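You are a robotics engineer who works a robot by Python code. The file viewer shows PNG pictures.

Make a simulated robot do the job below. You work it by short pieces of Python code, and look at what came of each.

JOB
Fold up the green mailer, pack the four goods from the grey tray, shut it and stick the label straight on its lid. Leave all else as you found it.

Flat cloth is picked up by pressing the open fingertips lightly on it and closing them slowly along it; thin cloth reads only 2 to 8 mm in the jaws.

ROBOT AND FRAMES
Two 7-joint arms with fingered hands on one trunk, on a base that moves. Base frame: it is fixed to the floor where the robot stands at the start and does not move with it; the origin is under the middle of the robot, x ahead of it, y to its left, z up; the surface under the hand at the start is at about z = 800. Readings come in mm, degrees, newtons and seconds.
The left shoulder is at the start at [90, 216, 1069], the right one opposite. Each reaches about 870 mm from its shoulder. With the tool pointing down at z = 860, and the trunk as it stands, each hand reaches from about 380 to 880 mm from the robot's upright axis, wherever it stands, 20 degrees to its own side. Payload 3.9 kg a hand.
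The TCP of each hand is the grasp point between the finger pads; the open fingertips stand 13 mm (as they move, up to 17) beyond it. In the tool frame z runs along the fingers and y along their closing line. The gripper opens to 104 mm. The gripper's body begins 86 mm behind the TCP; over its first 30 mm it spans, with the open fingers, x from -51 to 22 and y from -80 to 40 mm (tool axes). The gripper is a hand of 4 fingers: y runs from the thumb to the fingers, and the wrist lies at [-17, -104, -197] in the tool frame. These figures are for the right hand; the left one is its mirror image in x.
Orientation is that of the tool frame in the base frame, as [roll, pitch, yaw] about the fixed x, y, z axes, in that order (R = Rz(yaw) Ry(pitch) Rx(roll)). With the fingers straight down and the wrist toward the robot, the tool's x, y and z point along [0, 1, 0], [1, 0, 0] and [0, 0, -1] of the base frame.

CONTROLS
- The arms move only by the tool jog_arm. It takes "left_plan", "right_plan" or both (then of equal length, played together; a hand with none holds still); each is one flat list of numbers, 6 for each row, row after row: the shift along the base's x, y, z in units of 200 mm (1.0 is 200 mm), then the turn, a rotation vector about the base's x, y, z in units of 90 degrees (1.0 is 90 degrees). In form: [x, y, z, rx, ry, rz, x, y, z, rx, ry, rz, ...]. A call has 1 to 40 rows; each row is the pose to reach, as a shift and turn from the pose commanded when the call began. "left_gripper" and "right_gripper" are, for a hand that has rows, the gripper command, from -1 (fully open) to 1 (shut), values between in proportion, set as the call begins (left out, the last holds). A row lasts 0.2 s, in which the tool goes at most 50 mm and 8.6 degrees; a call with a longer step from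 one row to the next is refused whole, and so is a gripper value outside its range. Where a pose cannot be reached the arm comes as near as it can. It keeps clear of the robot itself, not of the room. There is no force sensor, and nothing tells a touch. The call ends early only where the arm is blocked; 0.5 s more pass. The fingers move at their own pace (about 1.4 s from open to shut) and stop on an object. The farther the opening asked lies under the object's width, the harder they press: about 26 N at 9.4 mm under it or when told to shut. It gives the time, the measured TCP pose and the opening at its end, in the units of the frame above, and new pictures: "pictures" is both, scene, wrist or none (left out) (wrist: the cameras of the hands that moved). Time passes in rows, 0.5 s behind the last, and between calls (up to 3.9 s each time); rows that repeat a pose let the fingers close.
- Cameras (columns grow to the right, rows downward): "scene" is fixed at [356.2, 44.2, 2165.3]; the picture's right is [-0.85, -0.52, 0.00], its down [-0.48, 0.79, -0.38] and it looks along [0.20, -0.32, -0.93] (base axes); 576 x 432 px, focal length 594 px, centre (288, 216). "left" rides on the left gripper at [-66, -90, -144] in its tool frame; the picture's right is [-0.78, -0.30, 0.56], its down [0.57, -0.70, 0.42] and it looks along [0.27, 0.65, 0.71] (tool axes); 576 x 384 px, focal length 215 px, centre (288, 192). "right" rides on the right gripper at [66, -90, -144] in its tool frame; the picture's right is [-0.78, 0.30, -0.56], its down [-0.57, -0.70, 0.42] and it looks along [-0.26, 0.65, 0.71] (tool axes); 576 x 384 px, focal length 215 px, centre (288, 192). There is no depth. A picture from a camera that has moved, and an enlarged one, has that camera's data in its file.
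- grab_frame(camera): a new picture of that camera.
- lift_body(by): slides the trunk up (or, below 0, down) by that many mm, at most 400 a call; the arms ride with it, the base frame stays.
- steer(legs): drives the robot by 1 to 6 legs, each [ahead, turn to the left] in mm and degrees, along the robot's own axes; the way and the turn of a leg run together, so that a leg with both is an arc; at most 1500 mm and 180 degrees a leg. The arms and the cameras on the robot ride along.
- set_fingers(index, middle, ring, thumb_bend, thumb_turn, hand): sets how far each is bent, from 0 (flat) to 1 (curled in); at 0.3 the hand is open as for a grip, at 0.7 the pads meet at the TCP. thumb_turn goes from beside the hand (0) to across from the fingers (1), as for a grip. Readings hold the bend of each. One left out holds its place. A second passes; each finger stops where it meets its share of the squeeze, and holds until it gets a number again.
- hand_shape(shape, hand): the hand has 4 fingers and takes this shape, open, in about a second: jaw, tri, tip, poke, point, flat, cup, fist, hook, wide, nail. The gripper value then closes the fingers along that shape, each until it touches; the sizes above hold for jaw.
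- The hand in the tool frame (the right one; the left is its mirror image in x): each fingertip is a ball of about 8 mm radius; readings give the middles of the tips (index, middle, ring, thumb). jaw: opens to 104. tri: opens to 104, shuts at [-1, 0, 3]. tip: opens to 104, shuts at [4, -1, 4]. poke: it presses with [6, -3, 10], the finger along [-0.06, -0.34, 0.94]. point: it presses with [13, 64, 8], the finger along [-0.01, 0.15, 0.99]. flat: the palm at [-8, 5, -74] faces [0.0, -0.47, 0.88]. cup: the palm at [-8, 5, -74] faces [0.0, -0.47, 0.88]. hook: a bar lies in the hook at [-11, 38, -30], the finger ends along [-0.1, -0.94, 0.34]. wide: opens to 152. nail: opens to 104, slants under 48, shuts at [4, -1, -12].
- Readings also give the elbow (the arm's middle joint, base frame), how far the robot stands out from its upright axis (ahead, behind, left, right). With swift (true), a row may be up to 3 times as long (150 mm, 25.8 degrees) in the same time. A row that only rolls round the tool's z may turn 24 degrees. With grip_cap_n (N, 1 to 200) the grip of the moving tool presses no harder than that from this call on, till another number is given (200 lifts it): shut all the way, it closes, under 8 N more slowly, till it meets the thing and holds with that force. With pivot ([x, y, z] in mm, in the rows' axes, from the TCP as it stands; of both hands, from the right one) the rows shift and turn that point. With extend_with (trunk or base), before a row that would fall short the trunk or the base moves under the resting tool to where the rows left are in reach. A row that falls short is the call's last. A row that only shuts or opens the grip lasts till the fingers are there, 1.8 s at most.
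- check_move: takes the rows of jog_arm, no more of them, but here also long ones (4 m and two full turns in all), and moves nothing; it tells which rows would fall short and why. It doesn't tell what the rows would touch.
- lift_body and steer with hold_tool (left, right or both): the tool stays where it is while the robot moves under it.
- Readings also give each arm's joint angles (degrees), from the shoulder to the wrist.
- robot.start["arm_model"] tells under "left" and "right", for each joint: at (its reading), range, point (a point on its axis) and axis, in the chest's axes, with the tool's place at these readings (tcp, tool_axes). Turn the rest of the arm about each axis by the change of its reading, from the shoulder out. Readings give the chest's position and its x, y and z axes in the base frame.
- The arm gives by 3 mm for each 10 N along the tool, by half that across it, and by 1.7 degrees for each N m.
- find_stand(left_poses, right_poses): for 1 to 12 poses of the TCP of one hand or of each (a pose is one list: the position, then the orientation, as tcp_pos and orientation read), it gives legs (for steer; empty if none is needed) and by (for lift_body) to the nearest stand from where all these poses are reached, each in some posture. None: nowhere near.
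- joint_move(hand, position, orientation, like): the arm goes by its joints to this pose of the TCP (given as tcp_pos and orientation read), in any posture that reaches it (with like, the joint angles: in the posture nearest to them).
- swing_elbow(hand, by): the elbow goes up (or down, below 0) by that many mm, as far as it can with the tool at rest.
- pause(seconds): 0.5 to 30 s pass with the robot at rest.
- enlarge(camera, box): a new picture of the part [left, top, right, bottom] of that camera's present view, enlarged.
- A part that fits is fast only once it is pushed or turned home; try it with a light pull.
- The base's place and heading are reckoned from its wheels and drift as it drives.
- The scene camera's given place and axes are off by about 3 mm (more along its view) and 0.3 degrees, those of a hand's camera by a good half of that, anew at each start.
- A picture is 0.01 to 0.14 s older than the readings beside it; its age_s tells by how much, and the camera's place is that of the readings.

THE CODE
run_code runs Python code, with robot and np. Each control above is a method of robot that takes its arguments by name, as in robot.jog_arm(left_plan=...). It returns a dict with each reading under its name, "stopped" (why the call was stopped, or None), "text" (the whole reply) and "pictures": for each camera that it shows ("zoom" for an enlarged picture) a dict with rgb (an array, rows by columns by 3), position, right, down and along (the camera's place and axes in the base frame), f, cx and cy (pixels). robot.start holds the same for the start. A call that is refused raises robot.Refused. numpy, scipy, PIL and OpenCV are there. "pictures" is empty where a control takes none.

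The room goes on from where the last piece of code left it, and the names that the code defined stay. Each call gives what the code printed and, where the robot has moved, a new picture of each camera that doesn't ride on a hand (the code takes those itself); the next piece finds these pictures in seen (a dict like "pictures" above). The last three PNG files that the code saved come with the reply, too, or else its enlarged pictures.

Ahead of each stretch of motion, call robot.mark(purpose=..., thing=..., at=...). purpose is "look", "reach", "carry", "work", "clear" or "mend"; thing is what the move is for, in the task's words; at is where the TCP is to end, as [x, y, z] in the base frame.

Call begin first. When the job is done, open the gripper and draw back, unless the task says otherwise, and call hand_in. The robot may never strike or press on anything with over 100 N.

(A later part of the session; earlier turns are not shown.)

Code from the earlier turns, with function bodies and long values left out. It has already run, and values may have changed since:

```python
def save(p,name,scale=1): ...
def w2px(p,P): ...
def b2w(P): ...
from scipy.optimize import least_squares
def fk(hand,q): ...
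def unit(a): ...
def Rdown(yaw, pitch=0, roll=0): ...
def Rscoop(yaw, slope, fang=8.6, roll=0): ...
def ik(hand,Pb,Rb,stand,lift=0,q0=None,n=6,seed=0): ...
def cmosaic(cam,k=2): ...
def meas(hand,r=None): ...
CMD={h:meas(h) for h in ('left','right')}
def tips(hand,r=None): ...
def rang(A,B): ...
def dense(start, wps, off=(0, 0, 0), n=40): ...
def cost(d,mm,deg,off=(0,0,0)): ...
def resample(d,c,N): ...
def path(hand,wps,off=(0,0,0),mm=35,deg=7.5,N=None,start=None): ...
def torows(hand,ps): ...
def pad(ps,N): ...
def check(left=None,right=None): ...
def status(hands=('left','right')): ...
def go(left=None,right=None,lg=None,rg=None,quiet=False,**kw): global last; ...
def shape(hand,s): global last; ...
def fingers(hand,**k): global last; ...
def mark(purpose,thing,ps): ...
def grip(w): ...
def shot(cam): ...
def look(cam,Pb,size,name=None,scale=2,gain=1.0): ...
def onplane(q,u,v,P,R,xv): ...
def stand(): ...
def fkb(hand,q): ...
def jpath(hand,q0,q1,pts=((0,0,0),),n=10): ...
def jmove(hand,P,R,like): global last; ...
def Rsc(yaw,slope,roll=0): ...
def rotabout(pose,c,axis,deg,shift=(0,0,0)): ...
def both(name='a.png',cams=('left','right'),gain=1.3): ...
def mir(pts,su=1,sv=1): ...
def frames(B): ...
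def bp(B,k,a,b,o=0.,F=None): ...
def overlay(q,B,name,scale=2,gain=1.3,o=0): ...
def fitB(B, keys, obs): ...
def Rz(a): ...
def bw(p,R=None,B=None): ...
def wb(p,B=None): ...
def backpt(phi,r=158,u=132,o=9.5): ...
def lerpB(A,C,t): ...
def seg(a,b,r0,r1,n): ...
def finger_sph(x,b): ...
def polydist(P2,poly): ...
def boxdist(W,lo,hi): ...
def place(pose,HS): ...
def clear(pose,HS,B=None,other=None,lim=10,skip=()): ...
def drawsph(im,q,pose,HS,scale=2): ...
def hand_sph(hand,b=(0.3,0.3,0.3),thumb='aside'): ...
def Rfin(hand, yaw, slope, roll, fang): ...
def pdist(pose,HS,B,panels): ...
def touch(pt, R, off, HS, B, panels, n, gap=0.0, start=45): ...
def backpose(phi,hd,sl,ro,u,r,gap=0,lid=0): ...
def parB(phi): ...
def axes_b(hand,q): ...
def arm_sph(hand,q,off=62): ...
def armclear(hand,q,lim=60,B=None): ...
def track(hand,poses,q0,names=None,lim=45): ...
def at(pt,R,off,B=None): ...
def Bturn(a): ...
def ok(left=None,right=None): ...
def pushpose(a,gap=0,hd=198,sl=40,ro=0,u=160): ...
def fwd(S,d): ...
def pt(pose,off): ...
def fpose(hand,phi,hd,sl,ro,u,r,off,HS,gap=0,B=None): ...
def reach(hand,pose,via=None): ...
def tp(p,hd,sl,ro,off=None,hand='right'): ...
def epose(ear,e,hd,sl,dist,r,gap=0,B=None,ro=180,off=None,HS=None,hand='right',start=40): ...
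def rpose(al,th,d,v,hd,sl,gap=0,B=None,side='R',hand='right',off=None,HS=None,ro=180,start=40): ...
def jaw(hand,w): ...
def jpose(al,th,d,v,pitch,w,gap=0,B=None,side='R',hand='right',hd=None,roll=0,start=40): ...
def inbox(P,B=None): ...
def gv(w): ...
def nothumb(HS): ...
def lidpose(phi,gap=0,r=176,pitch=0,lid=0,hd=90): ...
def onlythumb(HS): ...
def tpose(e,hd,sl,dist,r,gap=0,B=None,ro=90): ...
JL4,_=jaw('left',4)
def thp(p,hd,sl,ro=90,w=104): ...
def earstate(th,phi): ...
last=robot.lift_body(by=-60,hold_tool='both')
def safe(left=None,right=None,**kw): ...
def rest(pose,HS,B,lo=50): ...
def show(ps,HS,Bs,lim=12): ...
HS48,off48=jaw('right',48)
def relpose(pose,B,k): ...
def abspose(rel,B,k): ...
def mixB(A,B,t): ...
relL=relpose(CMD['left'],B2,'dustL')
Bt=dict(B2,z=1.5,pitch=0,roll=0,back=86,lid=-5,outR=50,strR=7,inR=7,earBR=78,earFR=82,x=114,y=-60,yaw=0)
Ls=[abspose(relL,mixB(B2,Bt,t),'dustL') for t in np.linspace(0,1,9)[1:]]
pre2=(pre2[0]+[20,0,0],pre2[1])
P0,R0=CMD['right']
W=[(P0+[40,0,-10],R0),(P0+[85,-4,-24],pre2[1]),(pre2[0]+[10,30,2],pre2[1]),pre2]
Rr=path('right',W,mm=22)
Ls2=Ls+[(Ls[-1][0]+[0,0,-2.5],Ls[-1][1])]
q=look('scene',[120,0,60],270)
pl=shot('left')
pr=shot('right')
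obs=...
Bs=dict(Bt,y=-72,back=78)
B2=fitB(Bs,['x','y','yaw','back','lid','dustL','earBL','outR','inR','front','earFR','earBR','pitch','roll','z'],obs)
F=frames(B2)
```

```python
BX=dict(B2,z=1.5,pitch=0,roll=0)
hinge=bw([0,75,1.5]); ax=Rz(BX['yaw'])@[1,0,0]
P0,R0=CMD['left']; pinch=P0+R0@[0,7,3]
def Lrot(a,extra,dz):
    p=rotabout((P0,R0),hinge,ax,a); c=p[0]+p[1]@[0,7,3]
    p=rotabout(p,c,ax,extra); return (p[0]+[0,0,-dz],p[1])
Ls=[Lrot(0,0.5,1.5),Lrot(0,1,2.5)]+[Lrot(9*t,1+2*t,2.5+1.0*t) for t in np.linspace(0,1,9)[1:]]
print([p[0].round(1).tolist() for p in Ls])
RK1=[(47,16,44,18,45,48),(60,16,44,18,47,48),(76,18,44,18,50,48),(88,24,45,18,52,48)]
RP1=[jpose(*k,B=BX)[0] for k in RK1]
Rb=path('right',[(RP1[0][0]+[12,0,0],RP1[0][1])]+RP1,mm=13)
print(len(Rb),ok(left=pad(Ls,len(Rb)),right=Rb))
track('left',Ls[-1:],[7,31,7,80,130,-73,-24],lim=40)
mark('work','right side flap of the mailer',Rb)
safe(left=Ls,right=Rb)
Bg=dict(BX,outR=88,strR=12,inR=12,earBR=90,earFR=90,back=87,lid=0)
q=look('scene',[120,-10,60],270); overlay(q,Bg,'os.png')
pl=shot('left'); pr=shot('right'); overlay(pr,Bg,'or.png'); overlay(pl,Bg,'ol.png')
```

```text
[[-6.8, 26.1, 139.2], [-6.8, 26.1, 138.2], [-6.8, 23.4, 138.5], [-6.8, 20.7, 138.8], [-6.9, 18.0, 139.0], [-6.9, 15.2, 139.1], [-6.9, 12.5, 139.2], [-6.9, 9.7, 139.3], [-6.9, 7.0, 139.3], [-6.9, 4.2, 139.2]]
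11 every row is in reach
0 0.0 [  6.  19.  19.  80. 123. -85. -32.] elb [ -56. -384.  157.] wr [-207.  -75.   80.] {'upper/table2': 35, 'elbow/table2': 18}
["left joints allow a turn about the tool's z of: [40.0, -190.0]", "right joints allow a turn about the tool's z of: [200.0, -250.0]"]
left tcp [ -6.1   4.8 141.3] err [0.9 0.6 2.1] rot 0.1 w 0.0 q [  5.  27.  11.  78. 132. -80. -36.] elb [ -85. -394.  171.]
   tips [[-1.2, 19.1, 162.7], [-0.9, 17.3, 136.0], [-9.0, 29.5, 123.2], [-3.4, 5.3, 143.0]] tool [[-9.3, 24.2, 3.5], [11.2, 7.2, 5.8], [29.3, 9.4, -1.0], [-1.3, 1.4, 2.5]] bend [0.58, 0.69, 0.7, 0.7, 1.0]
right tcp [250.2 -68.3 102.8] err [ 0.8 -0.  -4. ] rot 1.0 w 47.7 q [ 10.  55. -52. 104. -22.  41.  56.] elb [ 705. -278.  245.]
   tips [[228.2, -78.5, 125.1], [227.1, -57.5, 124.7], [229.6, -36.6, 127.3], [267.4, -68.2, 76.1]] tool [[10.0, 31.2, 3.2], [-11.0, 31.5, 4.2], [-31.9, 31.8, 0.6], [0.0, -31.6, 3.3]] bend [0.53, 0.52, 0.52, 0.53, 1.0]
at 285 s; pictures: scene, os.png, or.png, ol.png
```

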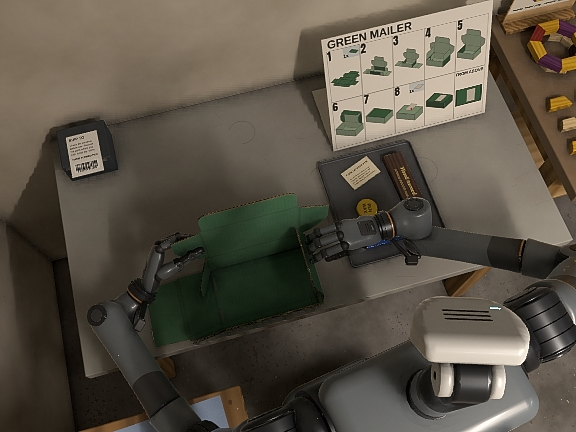

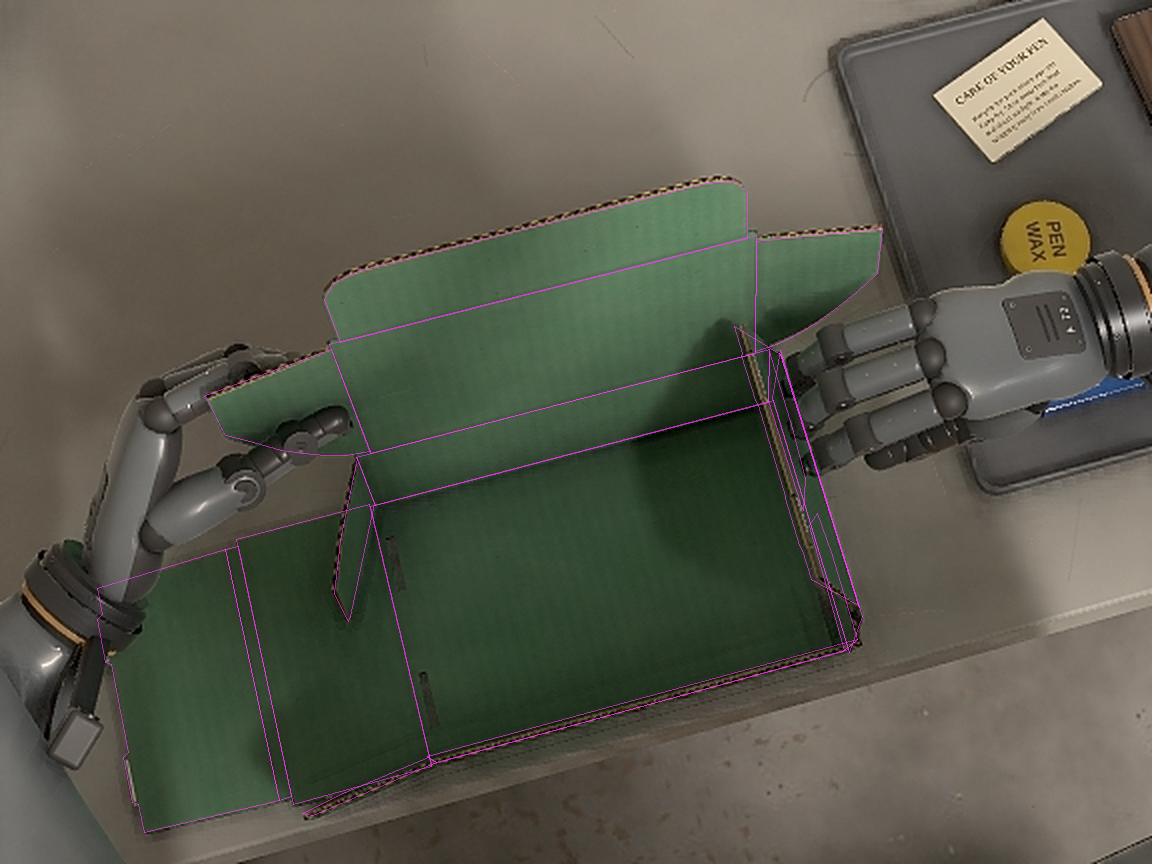

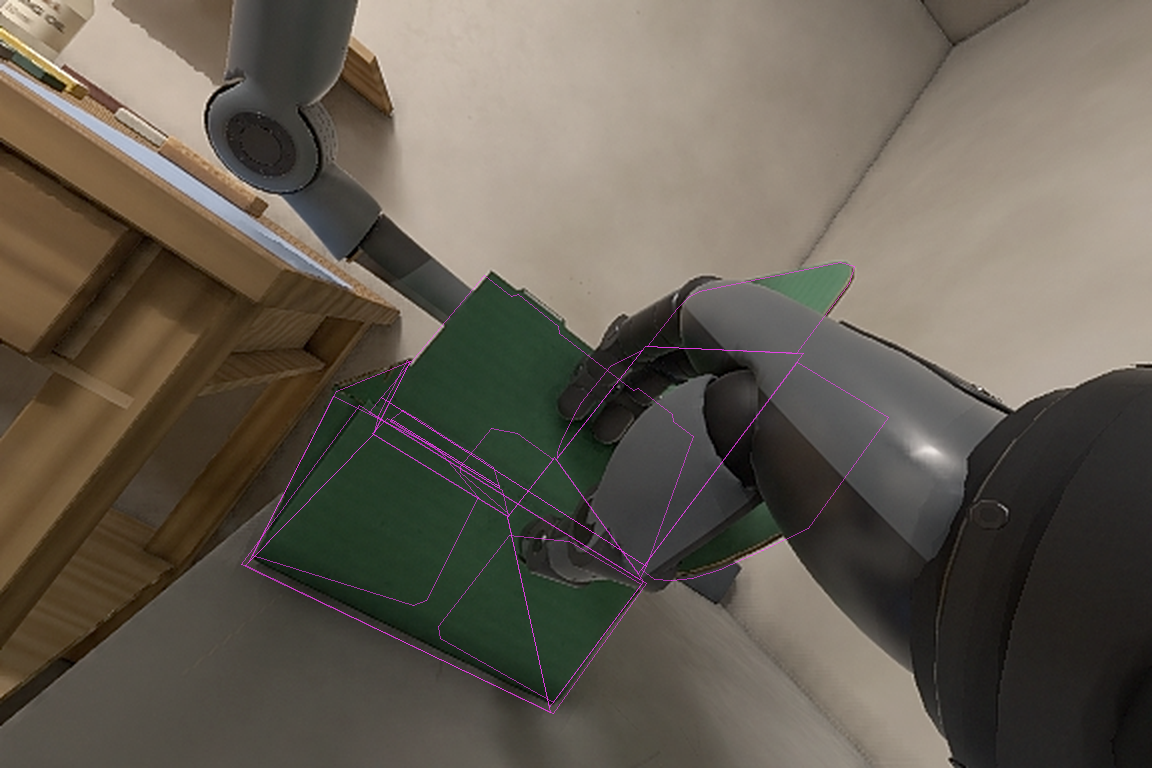

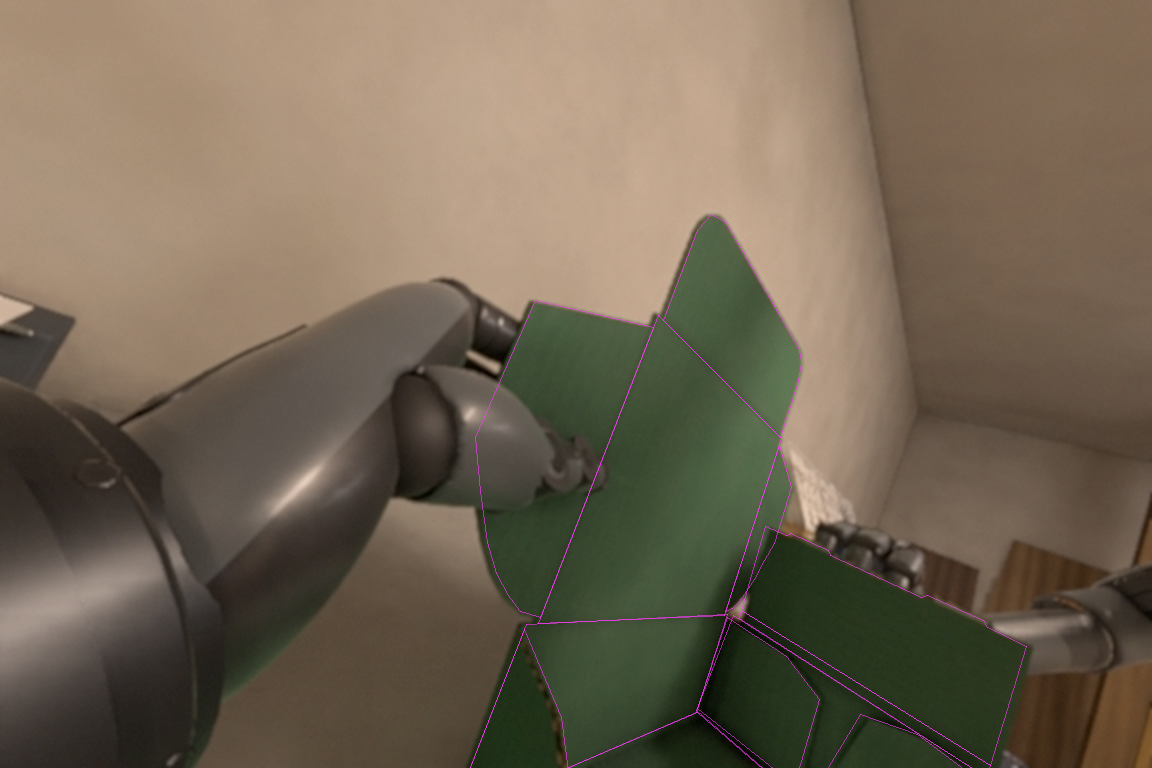

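```python
BX=dict(BX,back=87,lid=0,outR=88,strR=12,inR=12,earBR=89,earFR=89,front=81)
save(pl,'l.png',2)
for w in (48,52,56):
  print('w',w)
  for k in [(90,36,45,48),(90,50,45,44),(90,70,45,36),(90,90,46,26),(90,110,50,16),(90,125,54,8),(90,136,60,3)]:
    pose,d,Bk=jpose(k[0],k[1],k[2],18,k[3],w,B=BX); HS,o=jaw('right',w); c=clear(pose,HS,Bk,lim=16)
    print(k,'tcp',inbox(pose[0]).round(),d[1],np.round(d[2]),{a:b for a,b in c.items() if 'inR' not in a and 'ear' not in a})
```

```text
w 48
(90, 36, 45, 48) tcp [121.   7. 105.] indextip/inR [245.  -5.] {'thumbtip/outR': 13, 'thumbtip/strR': 13}
(90, 50, 45, 44) tcp [112.   7. 101.] indextip/inR [245.  -5.] {'thumbtip/outR': 6, 'thumbtip/strR': 6}
(90, 70, 45, 36) tcp [103.   7.  92.] indextip/inR [245.  -5.] {'thumb/outR': 10, 'thumbtip/outR': 0, 'thumb/strR': 10, 'thumbtip/strR': 2}
(90, 90, 46, 26) tcp [97.  7. 81.] indextip/inR [246.  -5.] {'thumb/outR': 5, 'thumbtip/outR': -3, 'thumb/strR': 5, 'thumbtip/strR': 4}
(90, 110, 50, 16) tcp [93.  7. 68.] indextip/inR [250.  -5.] {'thumb/outR': 2, 'thumbtip/outR': -4, 'thumb/strR': 4, 'thumbtip/strR': 11}
(90, 125, 54, 8) tcp [94.  7. 57.] indextip/inR [254.  -5.] {'thumb/outR': 2, 'thumbtip/outR': -2, 'thumb/strR': 6}
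(90, 136, 60, 3) tcp [95.  7. 46.] indextip/inR [260.  -5.] {'thumb/outR': 2, 'thumbtip/outR': -1, 'thumb/strR': 7}
w 52
(90, 36, 45, 48) tcp [122.   7. 103.] indextip/inR [245.  -5.] {'thumbtip/outR': 16, 'thumbtip/strR': 16}
(90, 50, 45, 44) tcp [113.   7.  99.] indextip/inR [245.  -5.] {'thumbtip/outR': 9, 'thumbtip/strR': 9}
(90, 70, 45, 36) tcp [104.   7.  91.] indextip/inR [245.  -5.] {'thumb/outR': 12, 'thumbtip/outR': 3, 'thumb/strR': 12, 'thumbtip/strR': 6}
(90, 90, 46, 26) tcp [99.  7. 81.] indextip/inR [246.  -5.] {'thumb/outR': 9, 'thumbtip/outR': 1, 'thumb/strR': 9, 'thumbtip/strR': 8}
(90, 110, 50, 16) tcp [95.  7. 68.] indextip/inR [250.  -5.] {'thumb/outR': 5, 'thumbtip/outR': 0, 'thumb/strR': 8, 'thumbtip/strR': 13}
(90, 125, 54, 8) tcp [96.  7. 57.] indextip/inR [254.  -5.] {'thumb/outR': 5, 'thumbtip/outR': 2, 'thumb/strR': 9}
(90, 136, 60, 3) tcp [97.  7. 46.] indextip/inR [260.  -5.] {'thumb/outR': 6, 'thumbtip/outR': 3, 'thumb/strR': 10}
w 56
(90, 36, 45, 48) tcp [123.   7. 102.] indextip/inR [245.  -5.] {}
(90, 50, 45, 44) tcp [115.   7.  98.] indextip/inR [245.  -5.] {'thumbtip/outR': 12, 'thumbtip/strR': 13}
(90, 70, 45, 36) tcp [106.   7.  89.] indextip/inR [245.  -5.] {'thumb/outR': 15, 'thumbtip/outR': 6, 'thumb/strR': 15, 'thumbtip/strR': 10}
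(90, 90, 46, 26) tcp [101.   7.  80.] indextip/inR [246.  -5.] {'thumb/outR': 12, 'thumbtip/outR': 5, 'thumb/strR': 12, 'thumbtip/strR': 11}
(90, 110, 50, 16) tcp [97.  7. 67.] indextip/inR [250.  -5.] {'thumb/outR': 9, 'thumbtip/outR': 4, 'thumb/strR': 11}
(90, 125, 54, 8) tcp [98.  7. 57.] indextip/inR [254.  -5.] {'thumb/outR': 9, 'thumbtip/outR': 6, 'thumb/strR': 13}
(90, 136, 60, 3) tcp [99.  7. 46.] indextip/inR [260.  -5.] {'thumb/outR': 9, 'thumbtip/outR': 7, 'thumb/strR': 13}
at 285 s; pictures: l.png
```

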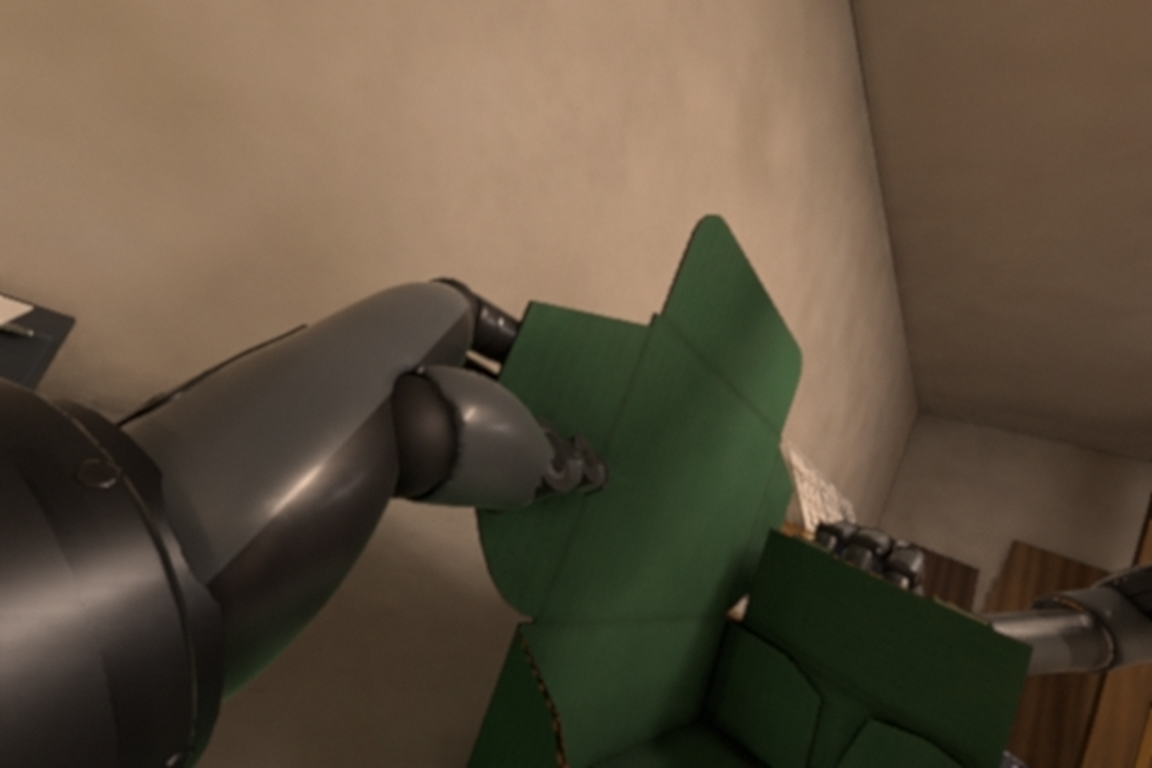

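```python
KK=[(89.5,36,45,48),(89.5,52,44,44),(89.5,70,42,36),(89.5,90,41,26),(89.5,106,41,18),(89.5,122,42,9)]
RP=[]
for k in KK:
    pose,d,Bk=jpose(k[0],k[1],k[2],18,k[3],48,B=BX); c=clear(pose,HS48,Bk,lim=14); RP.append((pose[0]+[0,0,3],pose[1]))
    print(k,'tcp',inbox(pose[0]).round(),{a:b for a,b in c.items() if 'inR' not in a and 'ear' not in a})
Rb=path('right',RP,mm=9,deg=5); print(len(Rb))
mark('work','right inner wall of the mailer',Rb)
safe(right=Rb); status(('left',))
Bg=dict(BX,outR=89.5,strR=61,inR=61)
q=look('scene',[120,-10,60],270); overlay(q,Bg,'os.png')
pl=shot('left'); pr=shot('right'); overlay(pr,Bg,'or.png'); overlay(pl,Bg,'ol.png')
```

```text
(89.5, 36, 45, 48) tcp [122.   7. 105.] {'thumbtip/outR': 14, 'thumbtip/strR': 14}
(89.5, 52, 44, 44) tcp [112.   7.  99.] {'thumbtip/outR': 6, 'thumbtip/strR': 6}
(89.5, 70, 42, 36) tcp [106.   7.  91.] {'thumb/outR': 13, 'thumbtip/outR': 3, 'thumb/strR': 13, 'thumbtip/strR': 5}
(89.5, 90, 41, 26) tcp [103.   7.  82.] {'thumb/outR': 10, 'thumbtip/outR': 3, 'thumb/strR': 10, 'thumbtip/strR': 7}
(89.5, 106, 41, 18) tcp [102.   7.  74.] {'thumb/outR': 10, 'thumbtip/outR': 4, 'thumb/strR': 10, 'thumbtip/strR': 11}
(89.5, 122, 42, 9) tcp [104.   7.  66.] {'thumb/outR': 11, 'thumbtip/outR': 7, 'thumb/strR': 12}
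10
["right joints allow a turn about the tool's z of: [150.0, -310.0]"]
right tcp [221.  -68.3  67.3] err [ 1.7 -0.2 -1.7] rot 0.5 w 47.4 q [  75.   59. -107.  109.  -54.   12.  121.] elb [ 645. -107.  420.]
   tips [[188.9, -78.4, 68.0], [187.9, -57.3, 68.2], [189.5, -36.4, 71.5], [251.8, -68.3, 59.3]] tool [[10.1, 31.9, 4.1], [-11.0, 32.9, 4.1], [-31.9, 31.8, 0.6], [0.0, -31.6, 3.3]] bend [0.51, 0.51, 0.52, 0.53, 1.0]
left tcp [ -6.    4.2 141.4] err [ 0.9 -0.   2.2] rot 0.1 w 0.0 q [  5.  27.  11.  78. 132. -80. -36.] elb [ -85. -394.  171.]
   tips [[-1.5, 18.2, 162.5], [-0.9, 16.7, 136.1], [-9.0, 28.9, 123.3], [-3.4, 4.6, 143.1]] tool [[-9.2, 23.8, 3.2], [11.2, 7.2, 5.8], [29.3, 9.4, -1.0], [-1.3, 1.4, 2.5]] bend [0.58, 0.69, 0.7, 0.7, 1.0]
at 287 s; pictures: scene, os.png, or.png, ol.png
```

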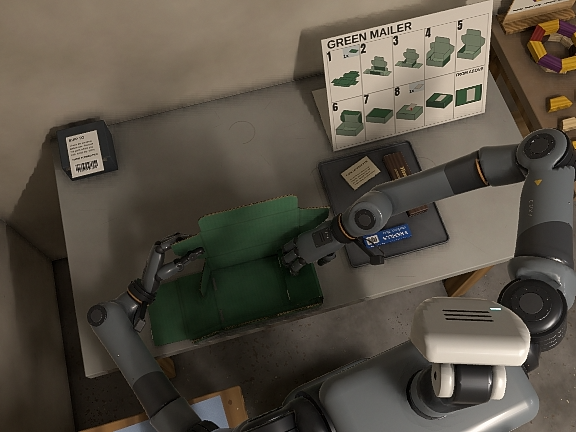

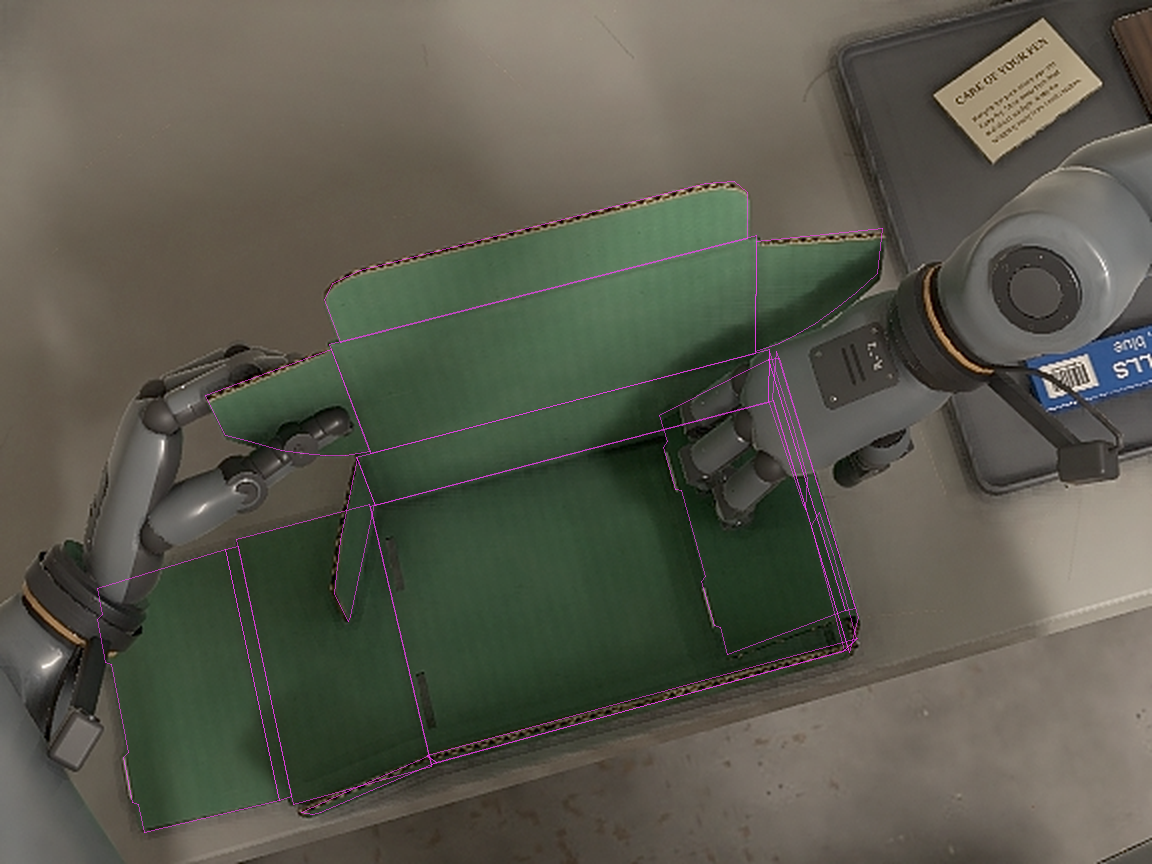

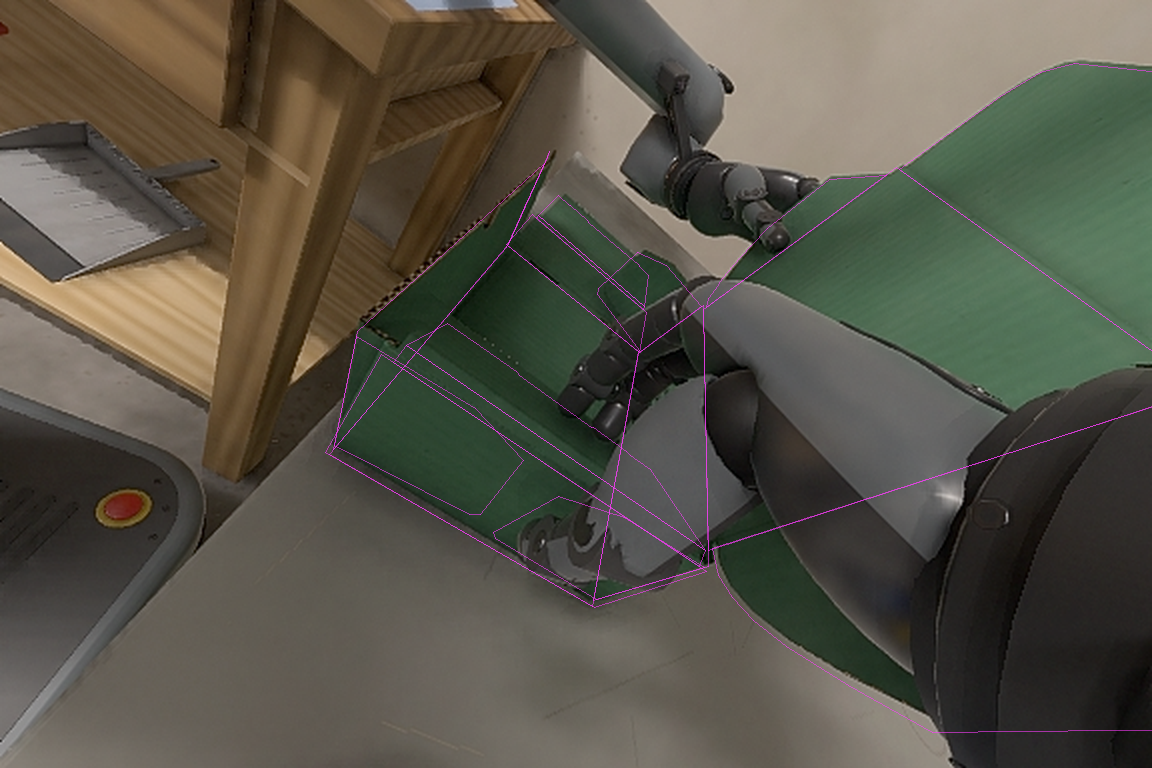

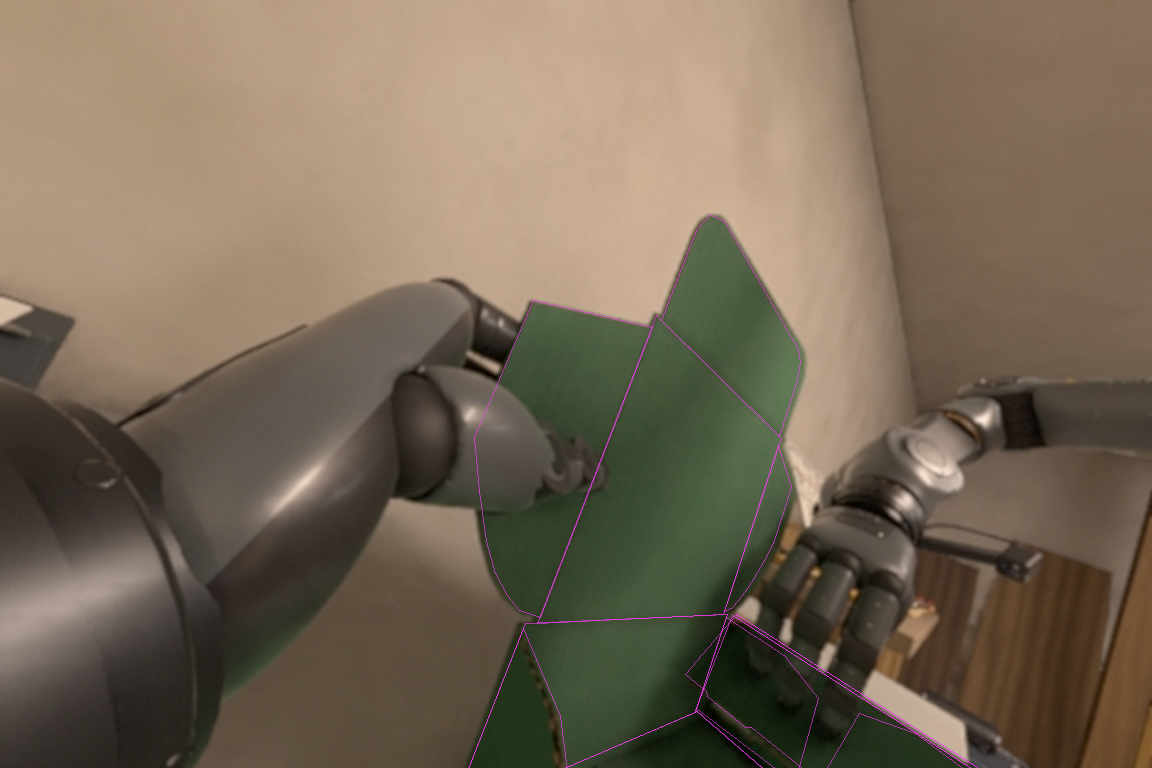

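```python
gR=bw([113.5,7,39],Rdown(180,0))
mid=bw([106,7,52],Rdown(180,4))
Rb=path('right',[mid,gR],N=5); Rb=Rb+[Rb[-1]]*2
mark('work','right inner wall of the mailer',Rb)
safe(right=Rb,rg=1); status(('left',))
Bg=dict(BX,outR=90,strR=90,inR=90,front=86)
q=look('scene',[170,-50,40],180); overlay(q,Bg,'os.png')
pl=shot('left'); pr=shot('right'); overlay(pr,Bg,'or.png')
z=look('left',bw([110,0,30]),230,'zl.png',gain=1.6)
```

```text
["right joints allow a turn about the tool's z of: [20.0, -360.0]"]
right tcp [225.2 -68.4  46.5] err [-4.1 -0.2  7.5] rot 1.2 w 38.5 q [  86.   52. -119.  106.  -56.   10.  131.] elb [598. -83. 455.]
   tips [[189.5, -78.2, 43.0], [188.2, -56.7, 44.8], [192.4, -36.3, 46.9], [238.3, -68.6, 45.0]] tool [[9.6, 35.7, 3.9], [-11.9, 36.9, 2.3], [-32.3, 32.6, 0.3], [0.3, -13.1, 1.3]] bend [0.48, 0.48, 0.51, 0.65, 1.0]
left tcp [ -6.    3.5 143.4] err [ 0.9 -0.7  4.2] rot 0.4 w 0.0 q [  5.  27.  11.  78. 132. -80. -36.] elb [ -87. -397.  174.]
   tips [[-1.5, 17.4, 164.5], [-0.9, 16.0, 138.2], [-8.9, 28.3, 125.4], [-3.4, 3.9, 145.1]] tool [[-9.2, 23.8, 3.2], [11.2, 7.2, 5.8], [29.3, 9.4, -1.0], [-1.3, 1.4, 2.5]] bend [0.58, 0.69, 0.7, 0.7, 1.0]
at 289 s; pictures: scene, os.png, or.png, zl.png
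```

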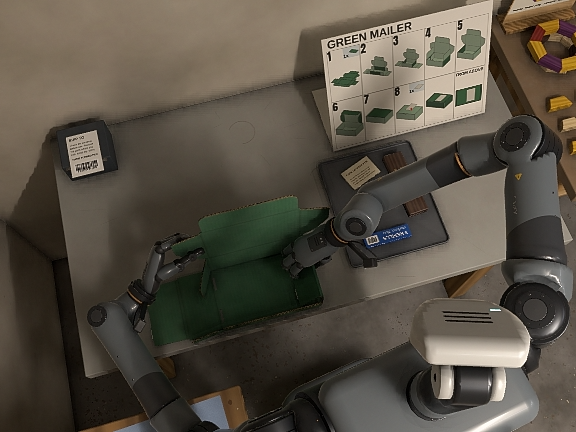

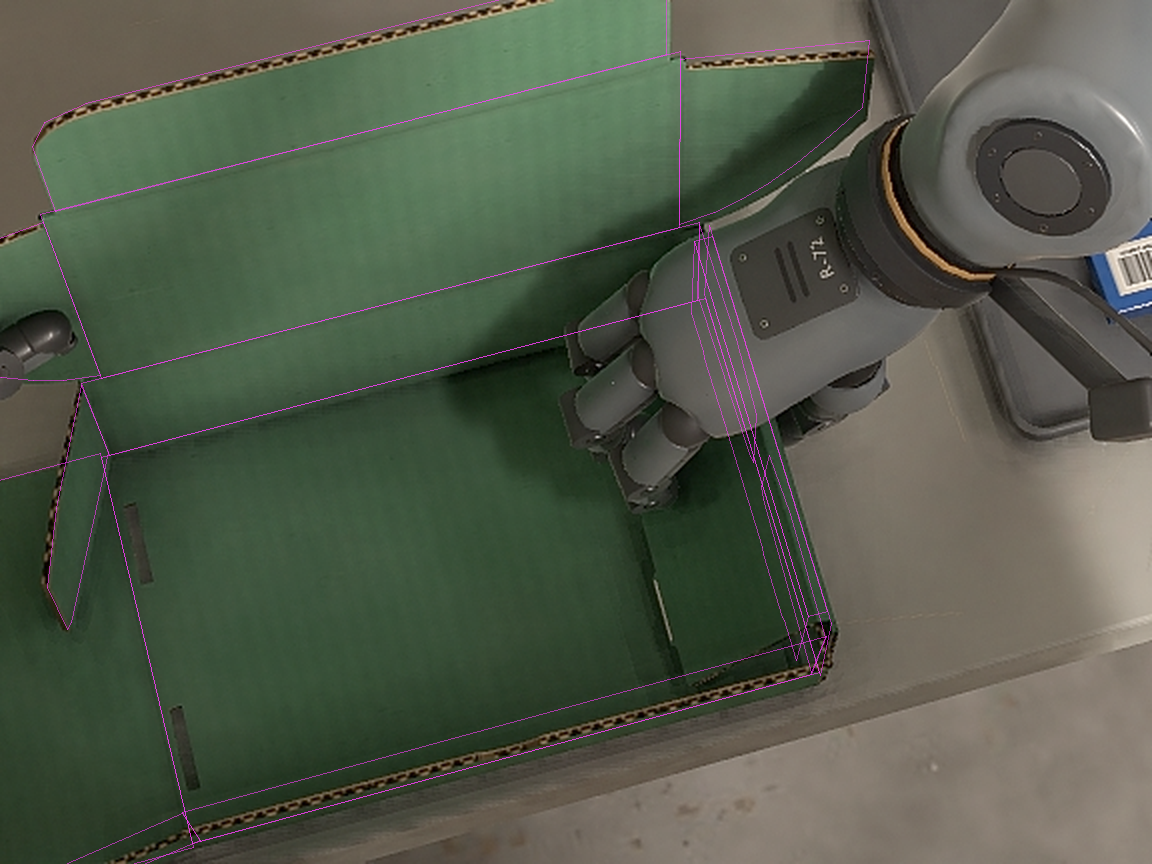

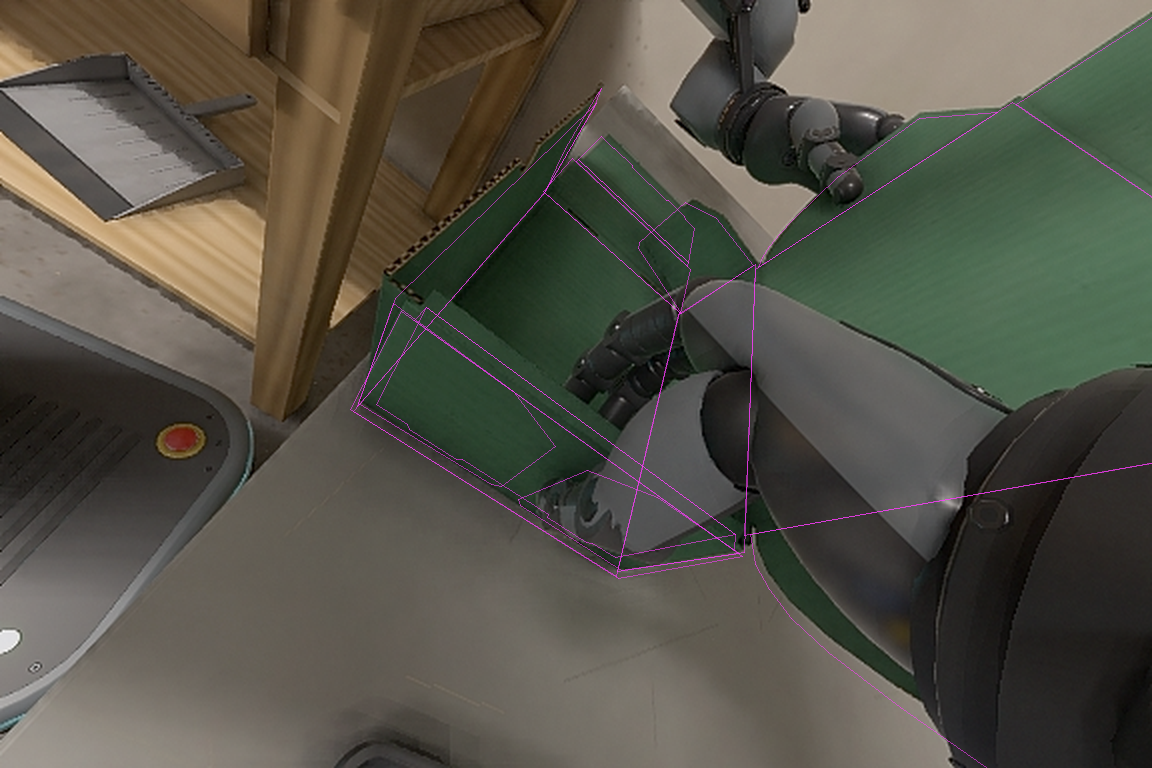

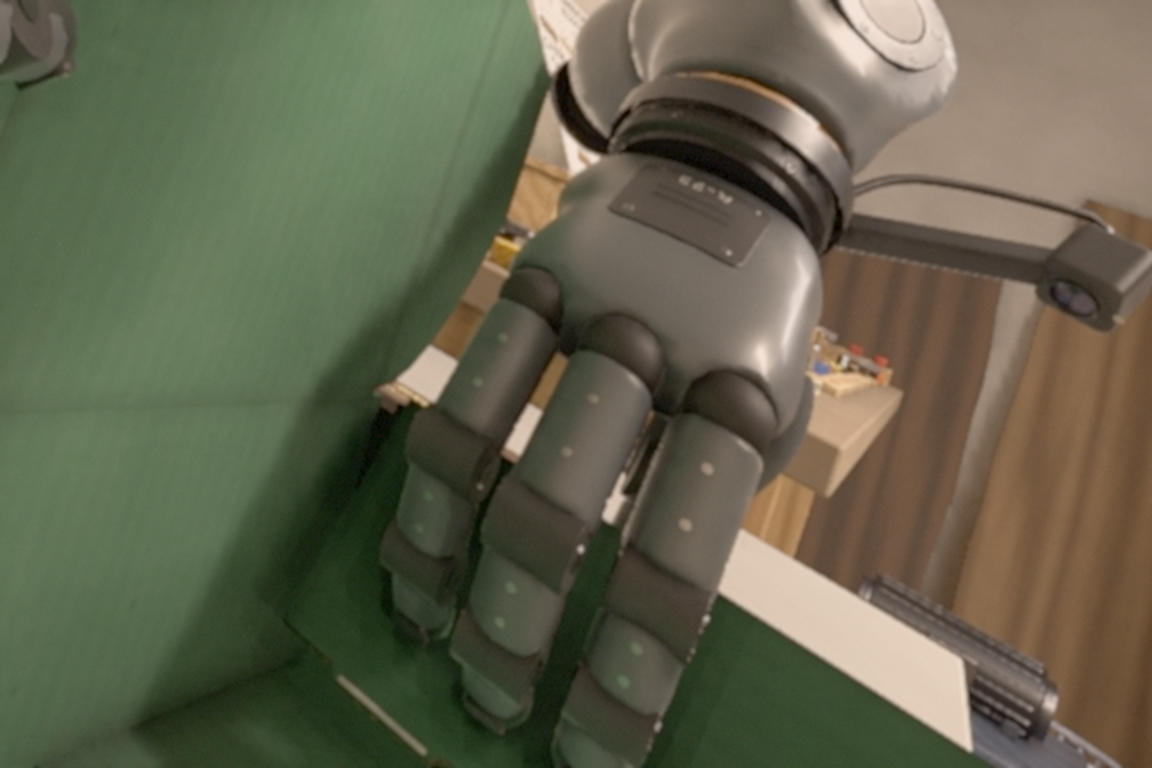

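```python
z1=look('scene',bw([100,-55,50]),70,'z1.png',gain=1.8)
z2=look('right',bw([112,-70,72]),110,'z2.png',gain=1.8)
z3=look('left',bw([100,65,45]),110,'z3.png',gain=2.0)
print(last['text'])
```

```text
clock: 289.1
left_tcp_pos: [739.3, -208.9, 943.4]
left_orientation: [97.3, 53.7, -35.6]
left_grip_width: 0.0
left_shape: jaw
left_bend: [0.58, 0.69, 0.7, 0.7, 1.0]
left_fingertips: [[-9.2, 23.8, 3.2], [11.2, 7.2, 5.8], [29.3, 9.4, -1.0], [-1.3, 1.4, 2.5]]
left_joint angles: [5.4, 26.8, 11.1, 77.9, 132.5, -80.2, -36.4]
left_elbow: [500.6, 122.5, 974.3]
right_tcp_pos: [529.6, -330.0, 846.5]
right_orientation: [179.2, 0.5, 137.7]
right_grip_width: 38.5
right_shape: jaw
right_bend: [0.48, 0.48, 0.51, 0.65, 1.0]
right_fingertips: [[9.6, 35.7, 3.9], [-11.9, 36.9, 2.3], [-32.3, 32.6, 0.3], [0.3, -13.1, 1.3]]
right_joint angles: [86.3, 51.8, -118.9, 105.9, -55.9, 9.7, 130.9]
right_elbow: [265.9, -593.9, 1255.2]
right joints allow a turn about the tool's z of: [20.0, -360.0]
trunk travel left (down, up): [-676.0, 264.0]
robot x, y, heading: [192.8, -101.3, -34.9]
stands out: [577.0, 235.0, 500.0, 441.0]
chest position: [193.0, -99.2, 1224.5]
chest axes: [[0.8203, -0.572, 0.0019], [0.572, 0.8203, -0.0005], [-0.0013, 0.0015, 1.0]]
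at 289 s; pictures: z1.png, z2.png, z3.png
```

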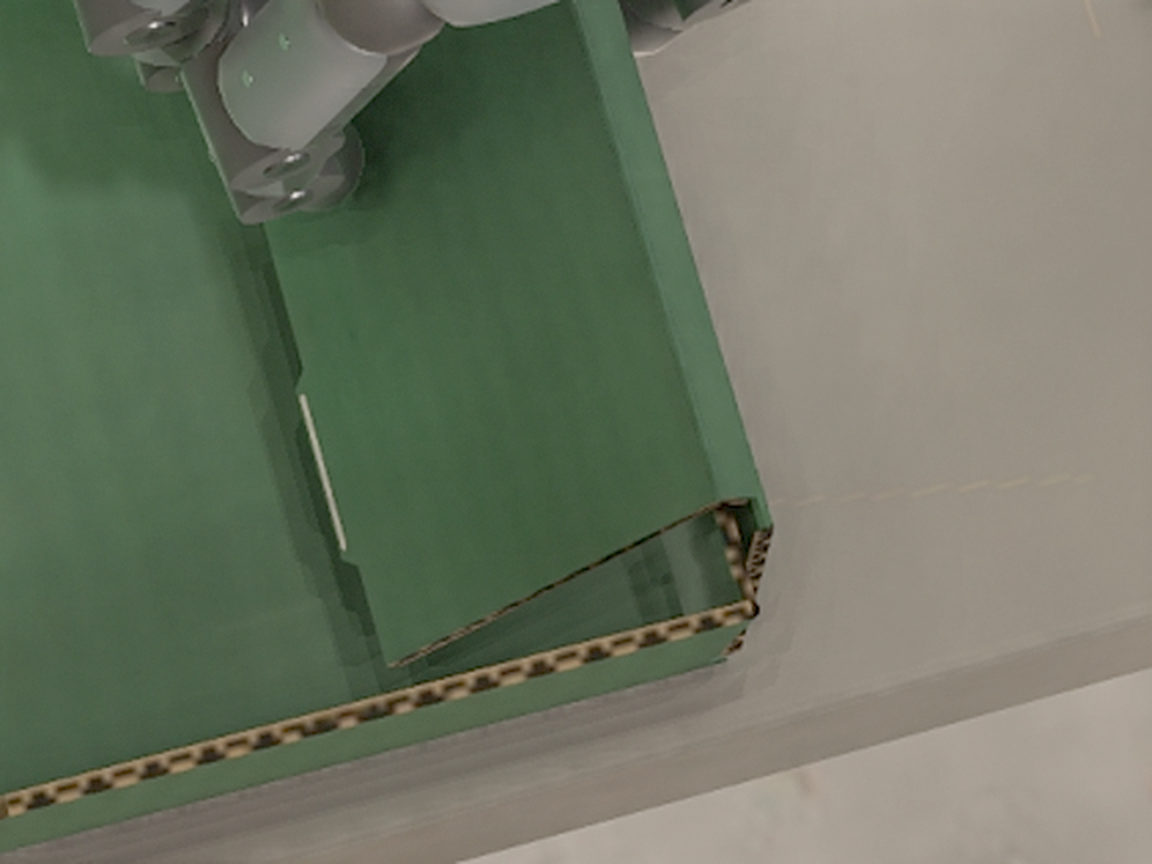

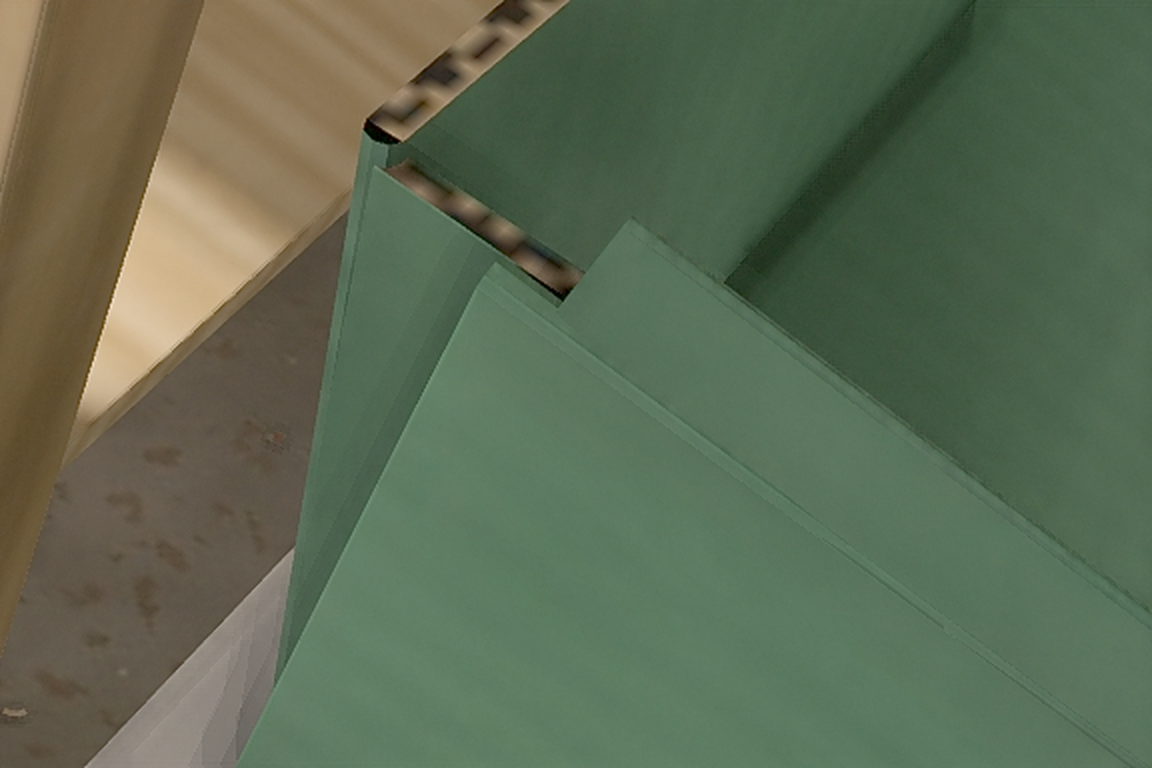

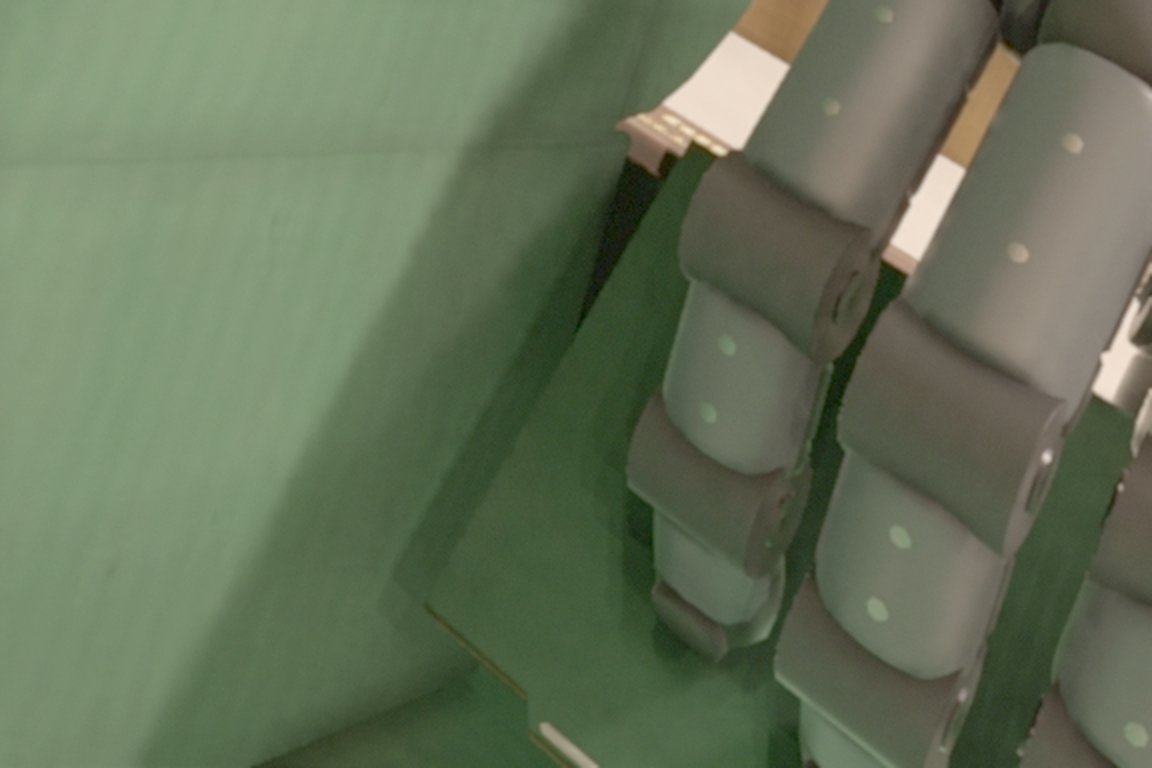

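```python
def fitO(B,keys,obs,w=0.003):
    def f(x):
        C=dict(B); C.update(zip(keys,x)); F=frames(C); r=[]
        for q_,k,a,b,o,u,v in obs:
            P=b2w(bp(C,k,a,b,o,F)); r.append((w2px(q_,P)*2-[u,v])/q_['f']*np.linalg.norm(P-q_['position'])/2)
        return np.concatenate(r+[(x-np.array([B[k] for k in keys]))*w])
    r=least_squares(f,[B[k] for k in keys]); C=dict(B); C.update(zip(keys,r.x))
    print({k:round(float(C[k]),1) for k in keys},'res mm',np.linalg.norm(r.fun[:2*len(obs)].reshape(-1,2),axis=1).round(1)); return C
obs=[(z1,'outR',193.5,-76.5,0,765,528),(z1,'strR',200.5,-72,-1.5,720,501),(z1,'inR',273.5,-69.5,-1.5,388,665),(z1,'inR',276.5,-52,-1.5,343,548),(z1,'inR',276.5,-27,-1.5,302,395),(z1,'front',114.5,-150.5,0,752,607),(z1,'base',117.5,-76.5,0,732,657),
(z2,'front',114.5,-150.5,0,380,130),(z2,'outR',193.5,-76.5,-1.5,485,279),(z2,'strR',200.5,-72,-1.5,632,221),(z2,'strR',193.5,-72,-1.5,560,306),(z3,'inR',273.5,69.5,-1.5,428,606),(pr,'base',117.5,-76.5,0,358,403),(q,'base',-111.5,25,0,147,583),(q,'base',-111.5,-25,0,177,707),(q,'back',-114.5,150,0,80,380),(q,'back',114.5,150,0,703,227),(pr,'back',-114.5,150,0,762,262),(pr,'front',-185,-132,0,600,84)]
obs[-1]=(pr,'earFL',-185,-132,0,600,84)
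Bs=dict(BX,outR=90,strR=60,inR=83)
B3=fitO(Bs,['x','y','yaw','back','outR','strR','inR','front','z','roll','pitch'],obs)
overlay(z1,B3,'z1.png',gain=1); overlay(z2,B3,'z2.png',gain=1); overlay(z3,B3,'z3.png',gain=1)
F=frames(B3)
print([(F['inR'][0].T@(t-F['inR'][1])).round(1).tolist() for t in tips('right')[:3]],(F['outR'][0].T@(tips('right')[3]-F['outR'][1])).round(1))
```

```text
{'x': 114.8, 'y': -76.6, 'yaw': -0.9, 'back': 87.0, 'outR': 89.6, 'strR': 86.2, 'inR': 61.9, 'front': 81.8, 'z': 5.7, 'roll': 0.4, 'pitch': -1.0} res mm [2.6 3.3 0.9 1.4 0.9 3.  1.3 2.1 2.6 1.6 1.6 4.1 5.3 2.2 1.5 0.5 0.8 1.6
 0.7]
[[252.7, -1.1, -10.3], [251.7, 20.3, -12.9], [247.6, 40.8, -11.0]] [157.9   9.3  -5.3]
at 289 s; pictures: z1.png, z2.png, z3.png
```

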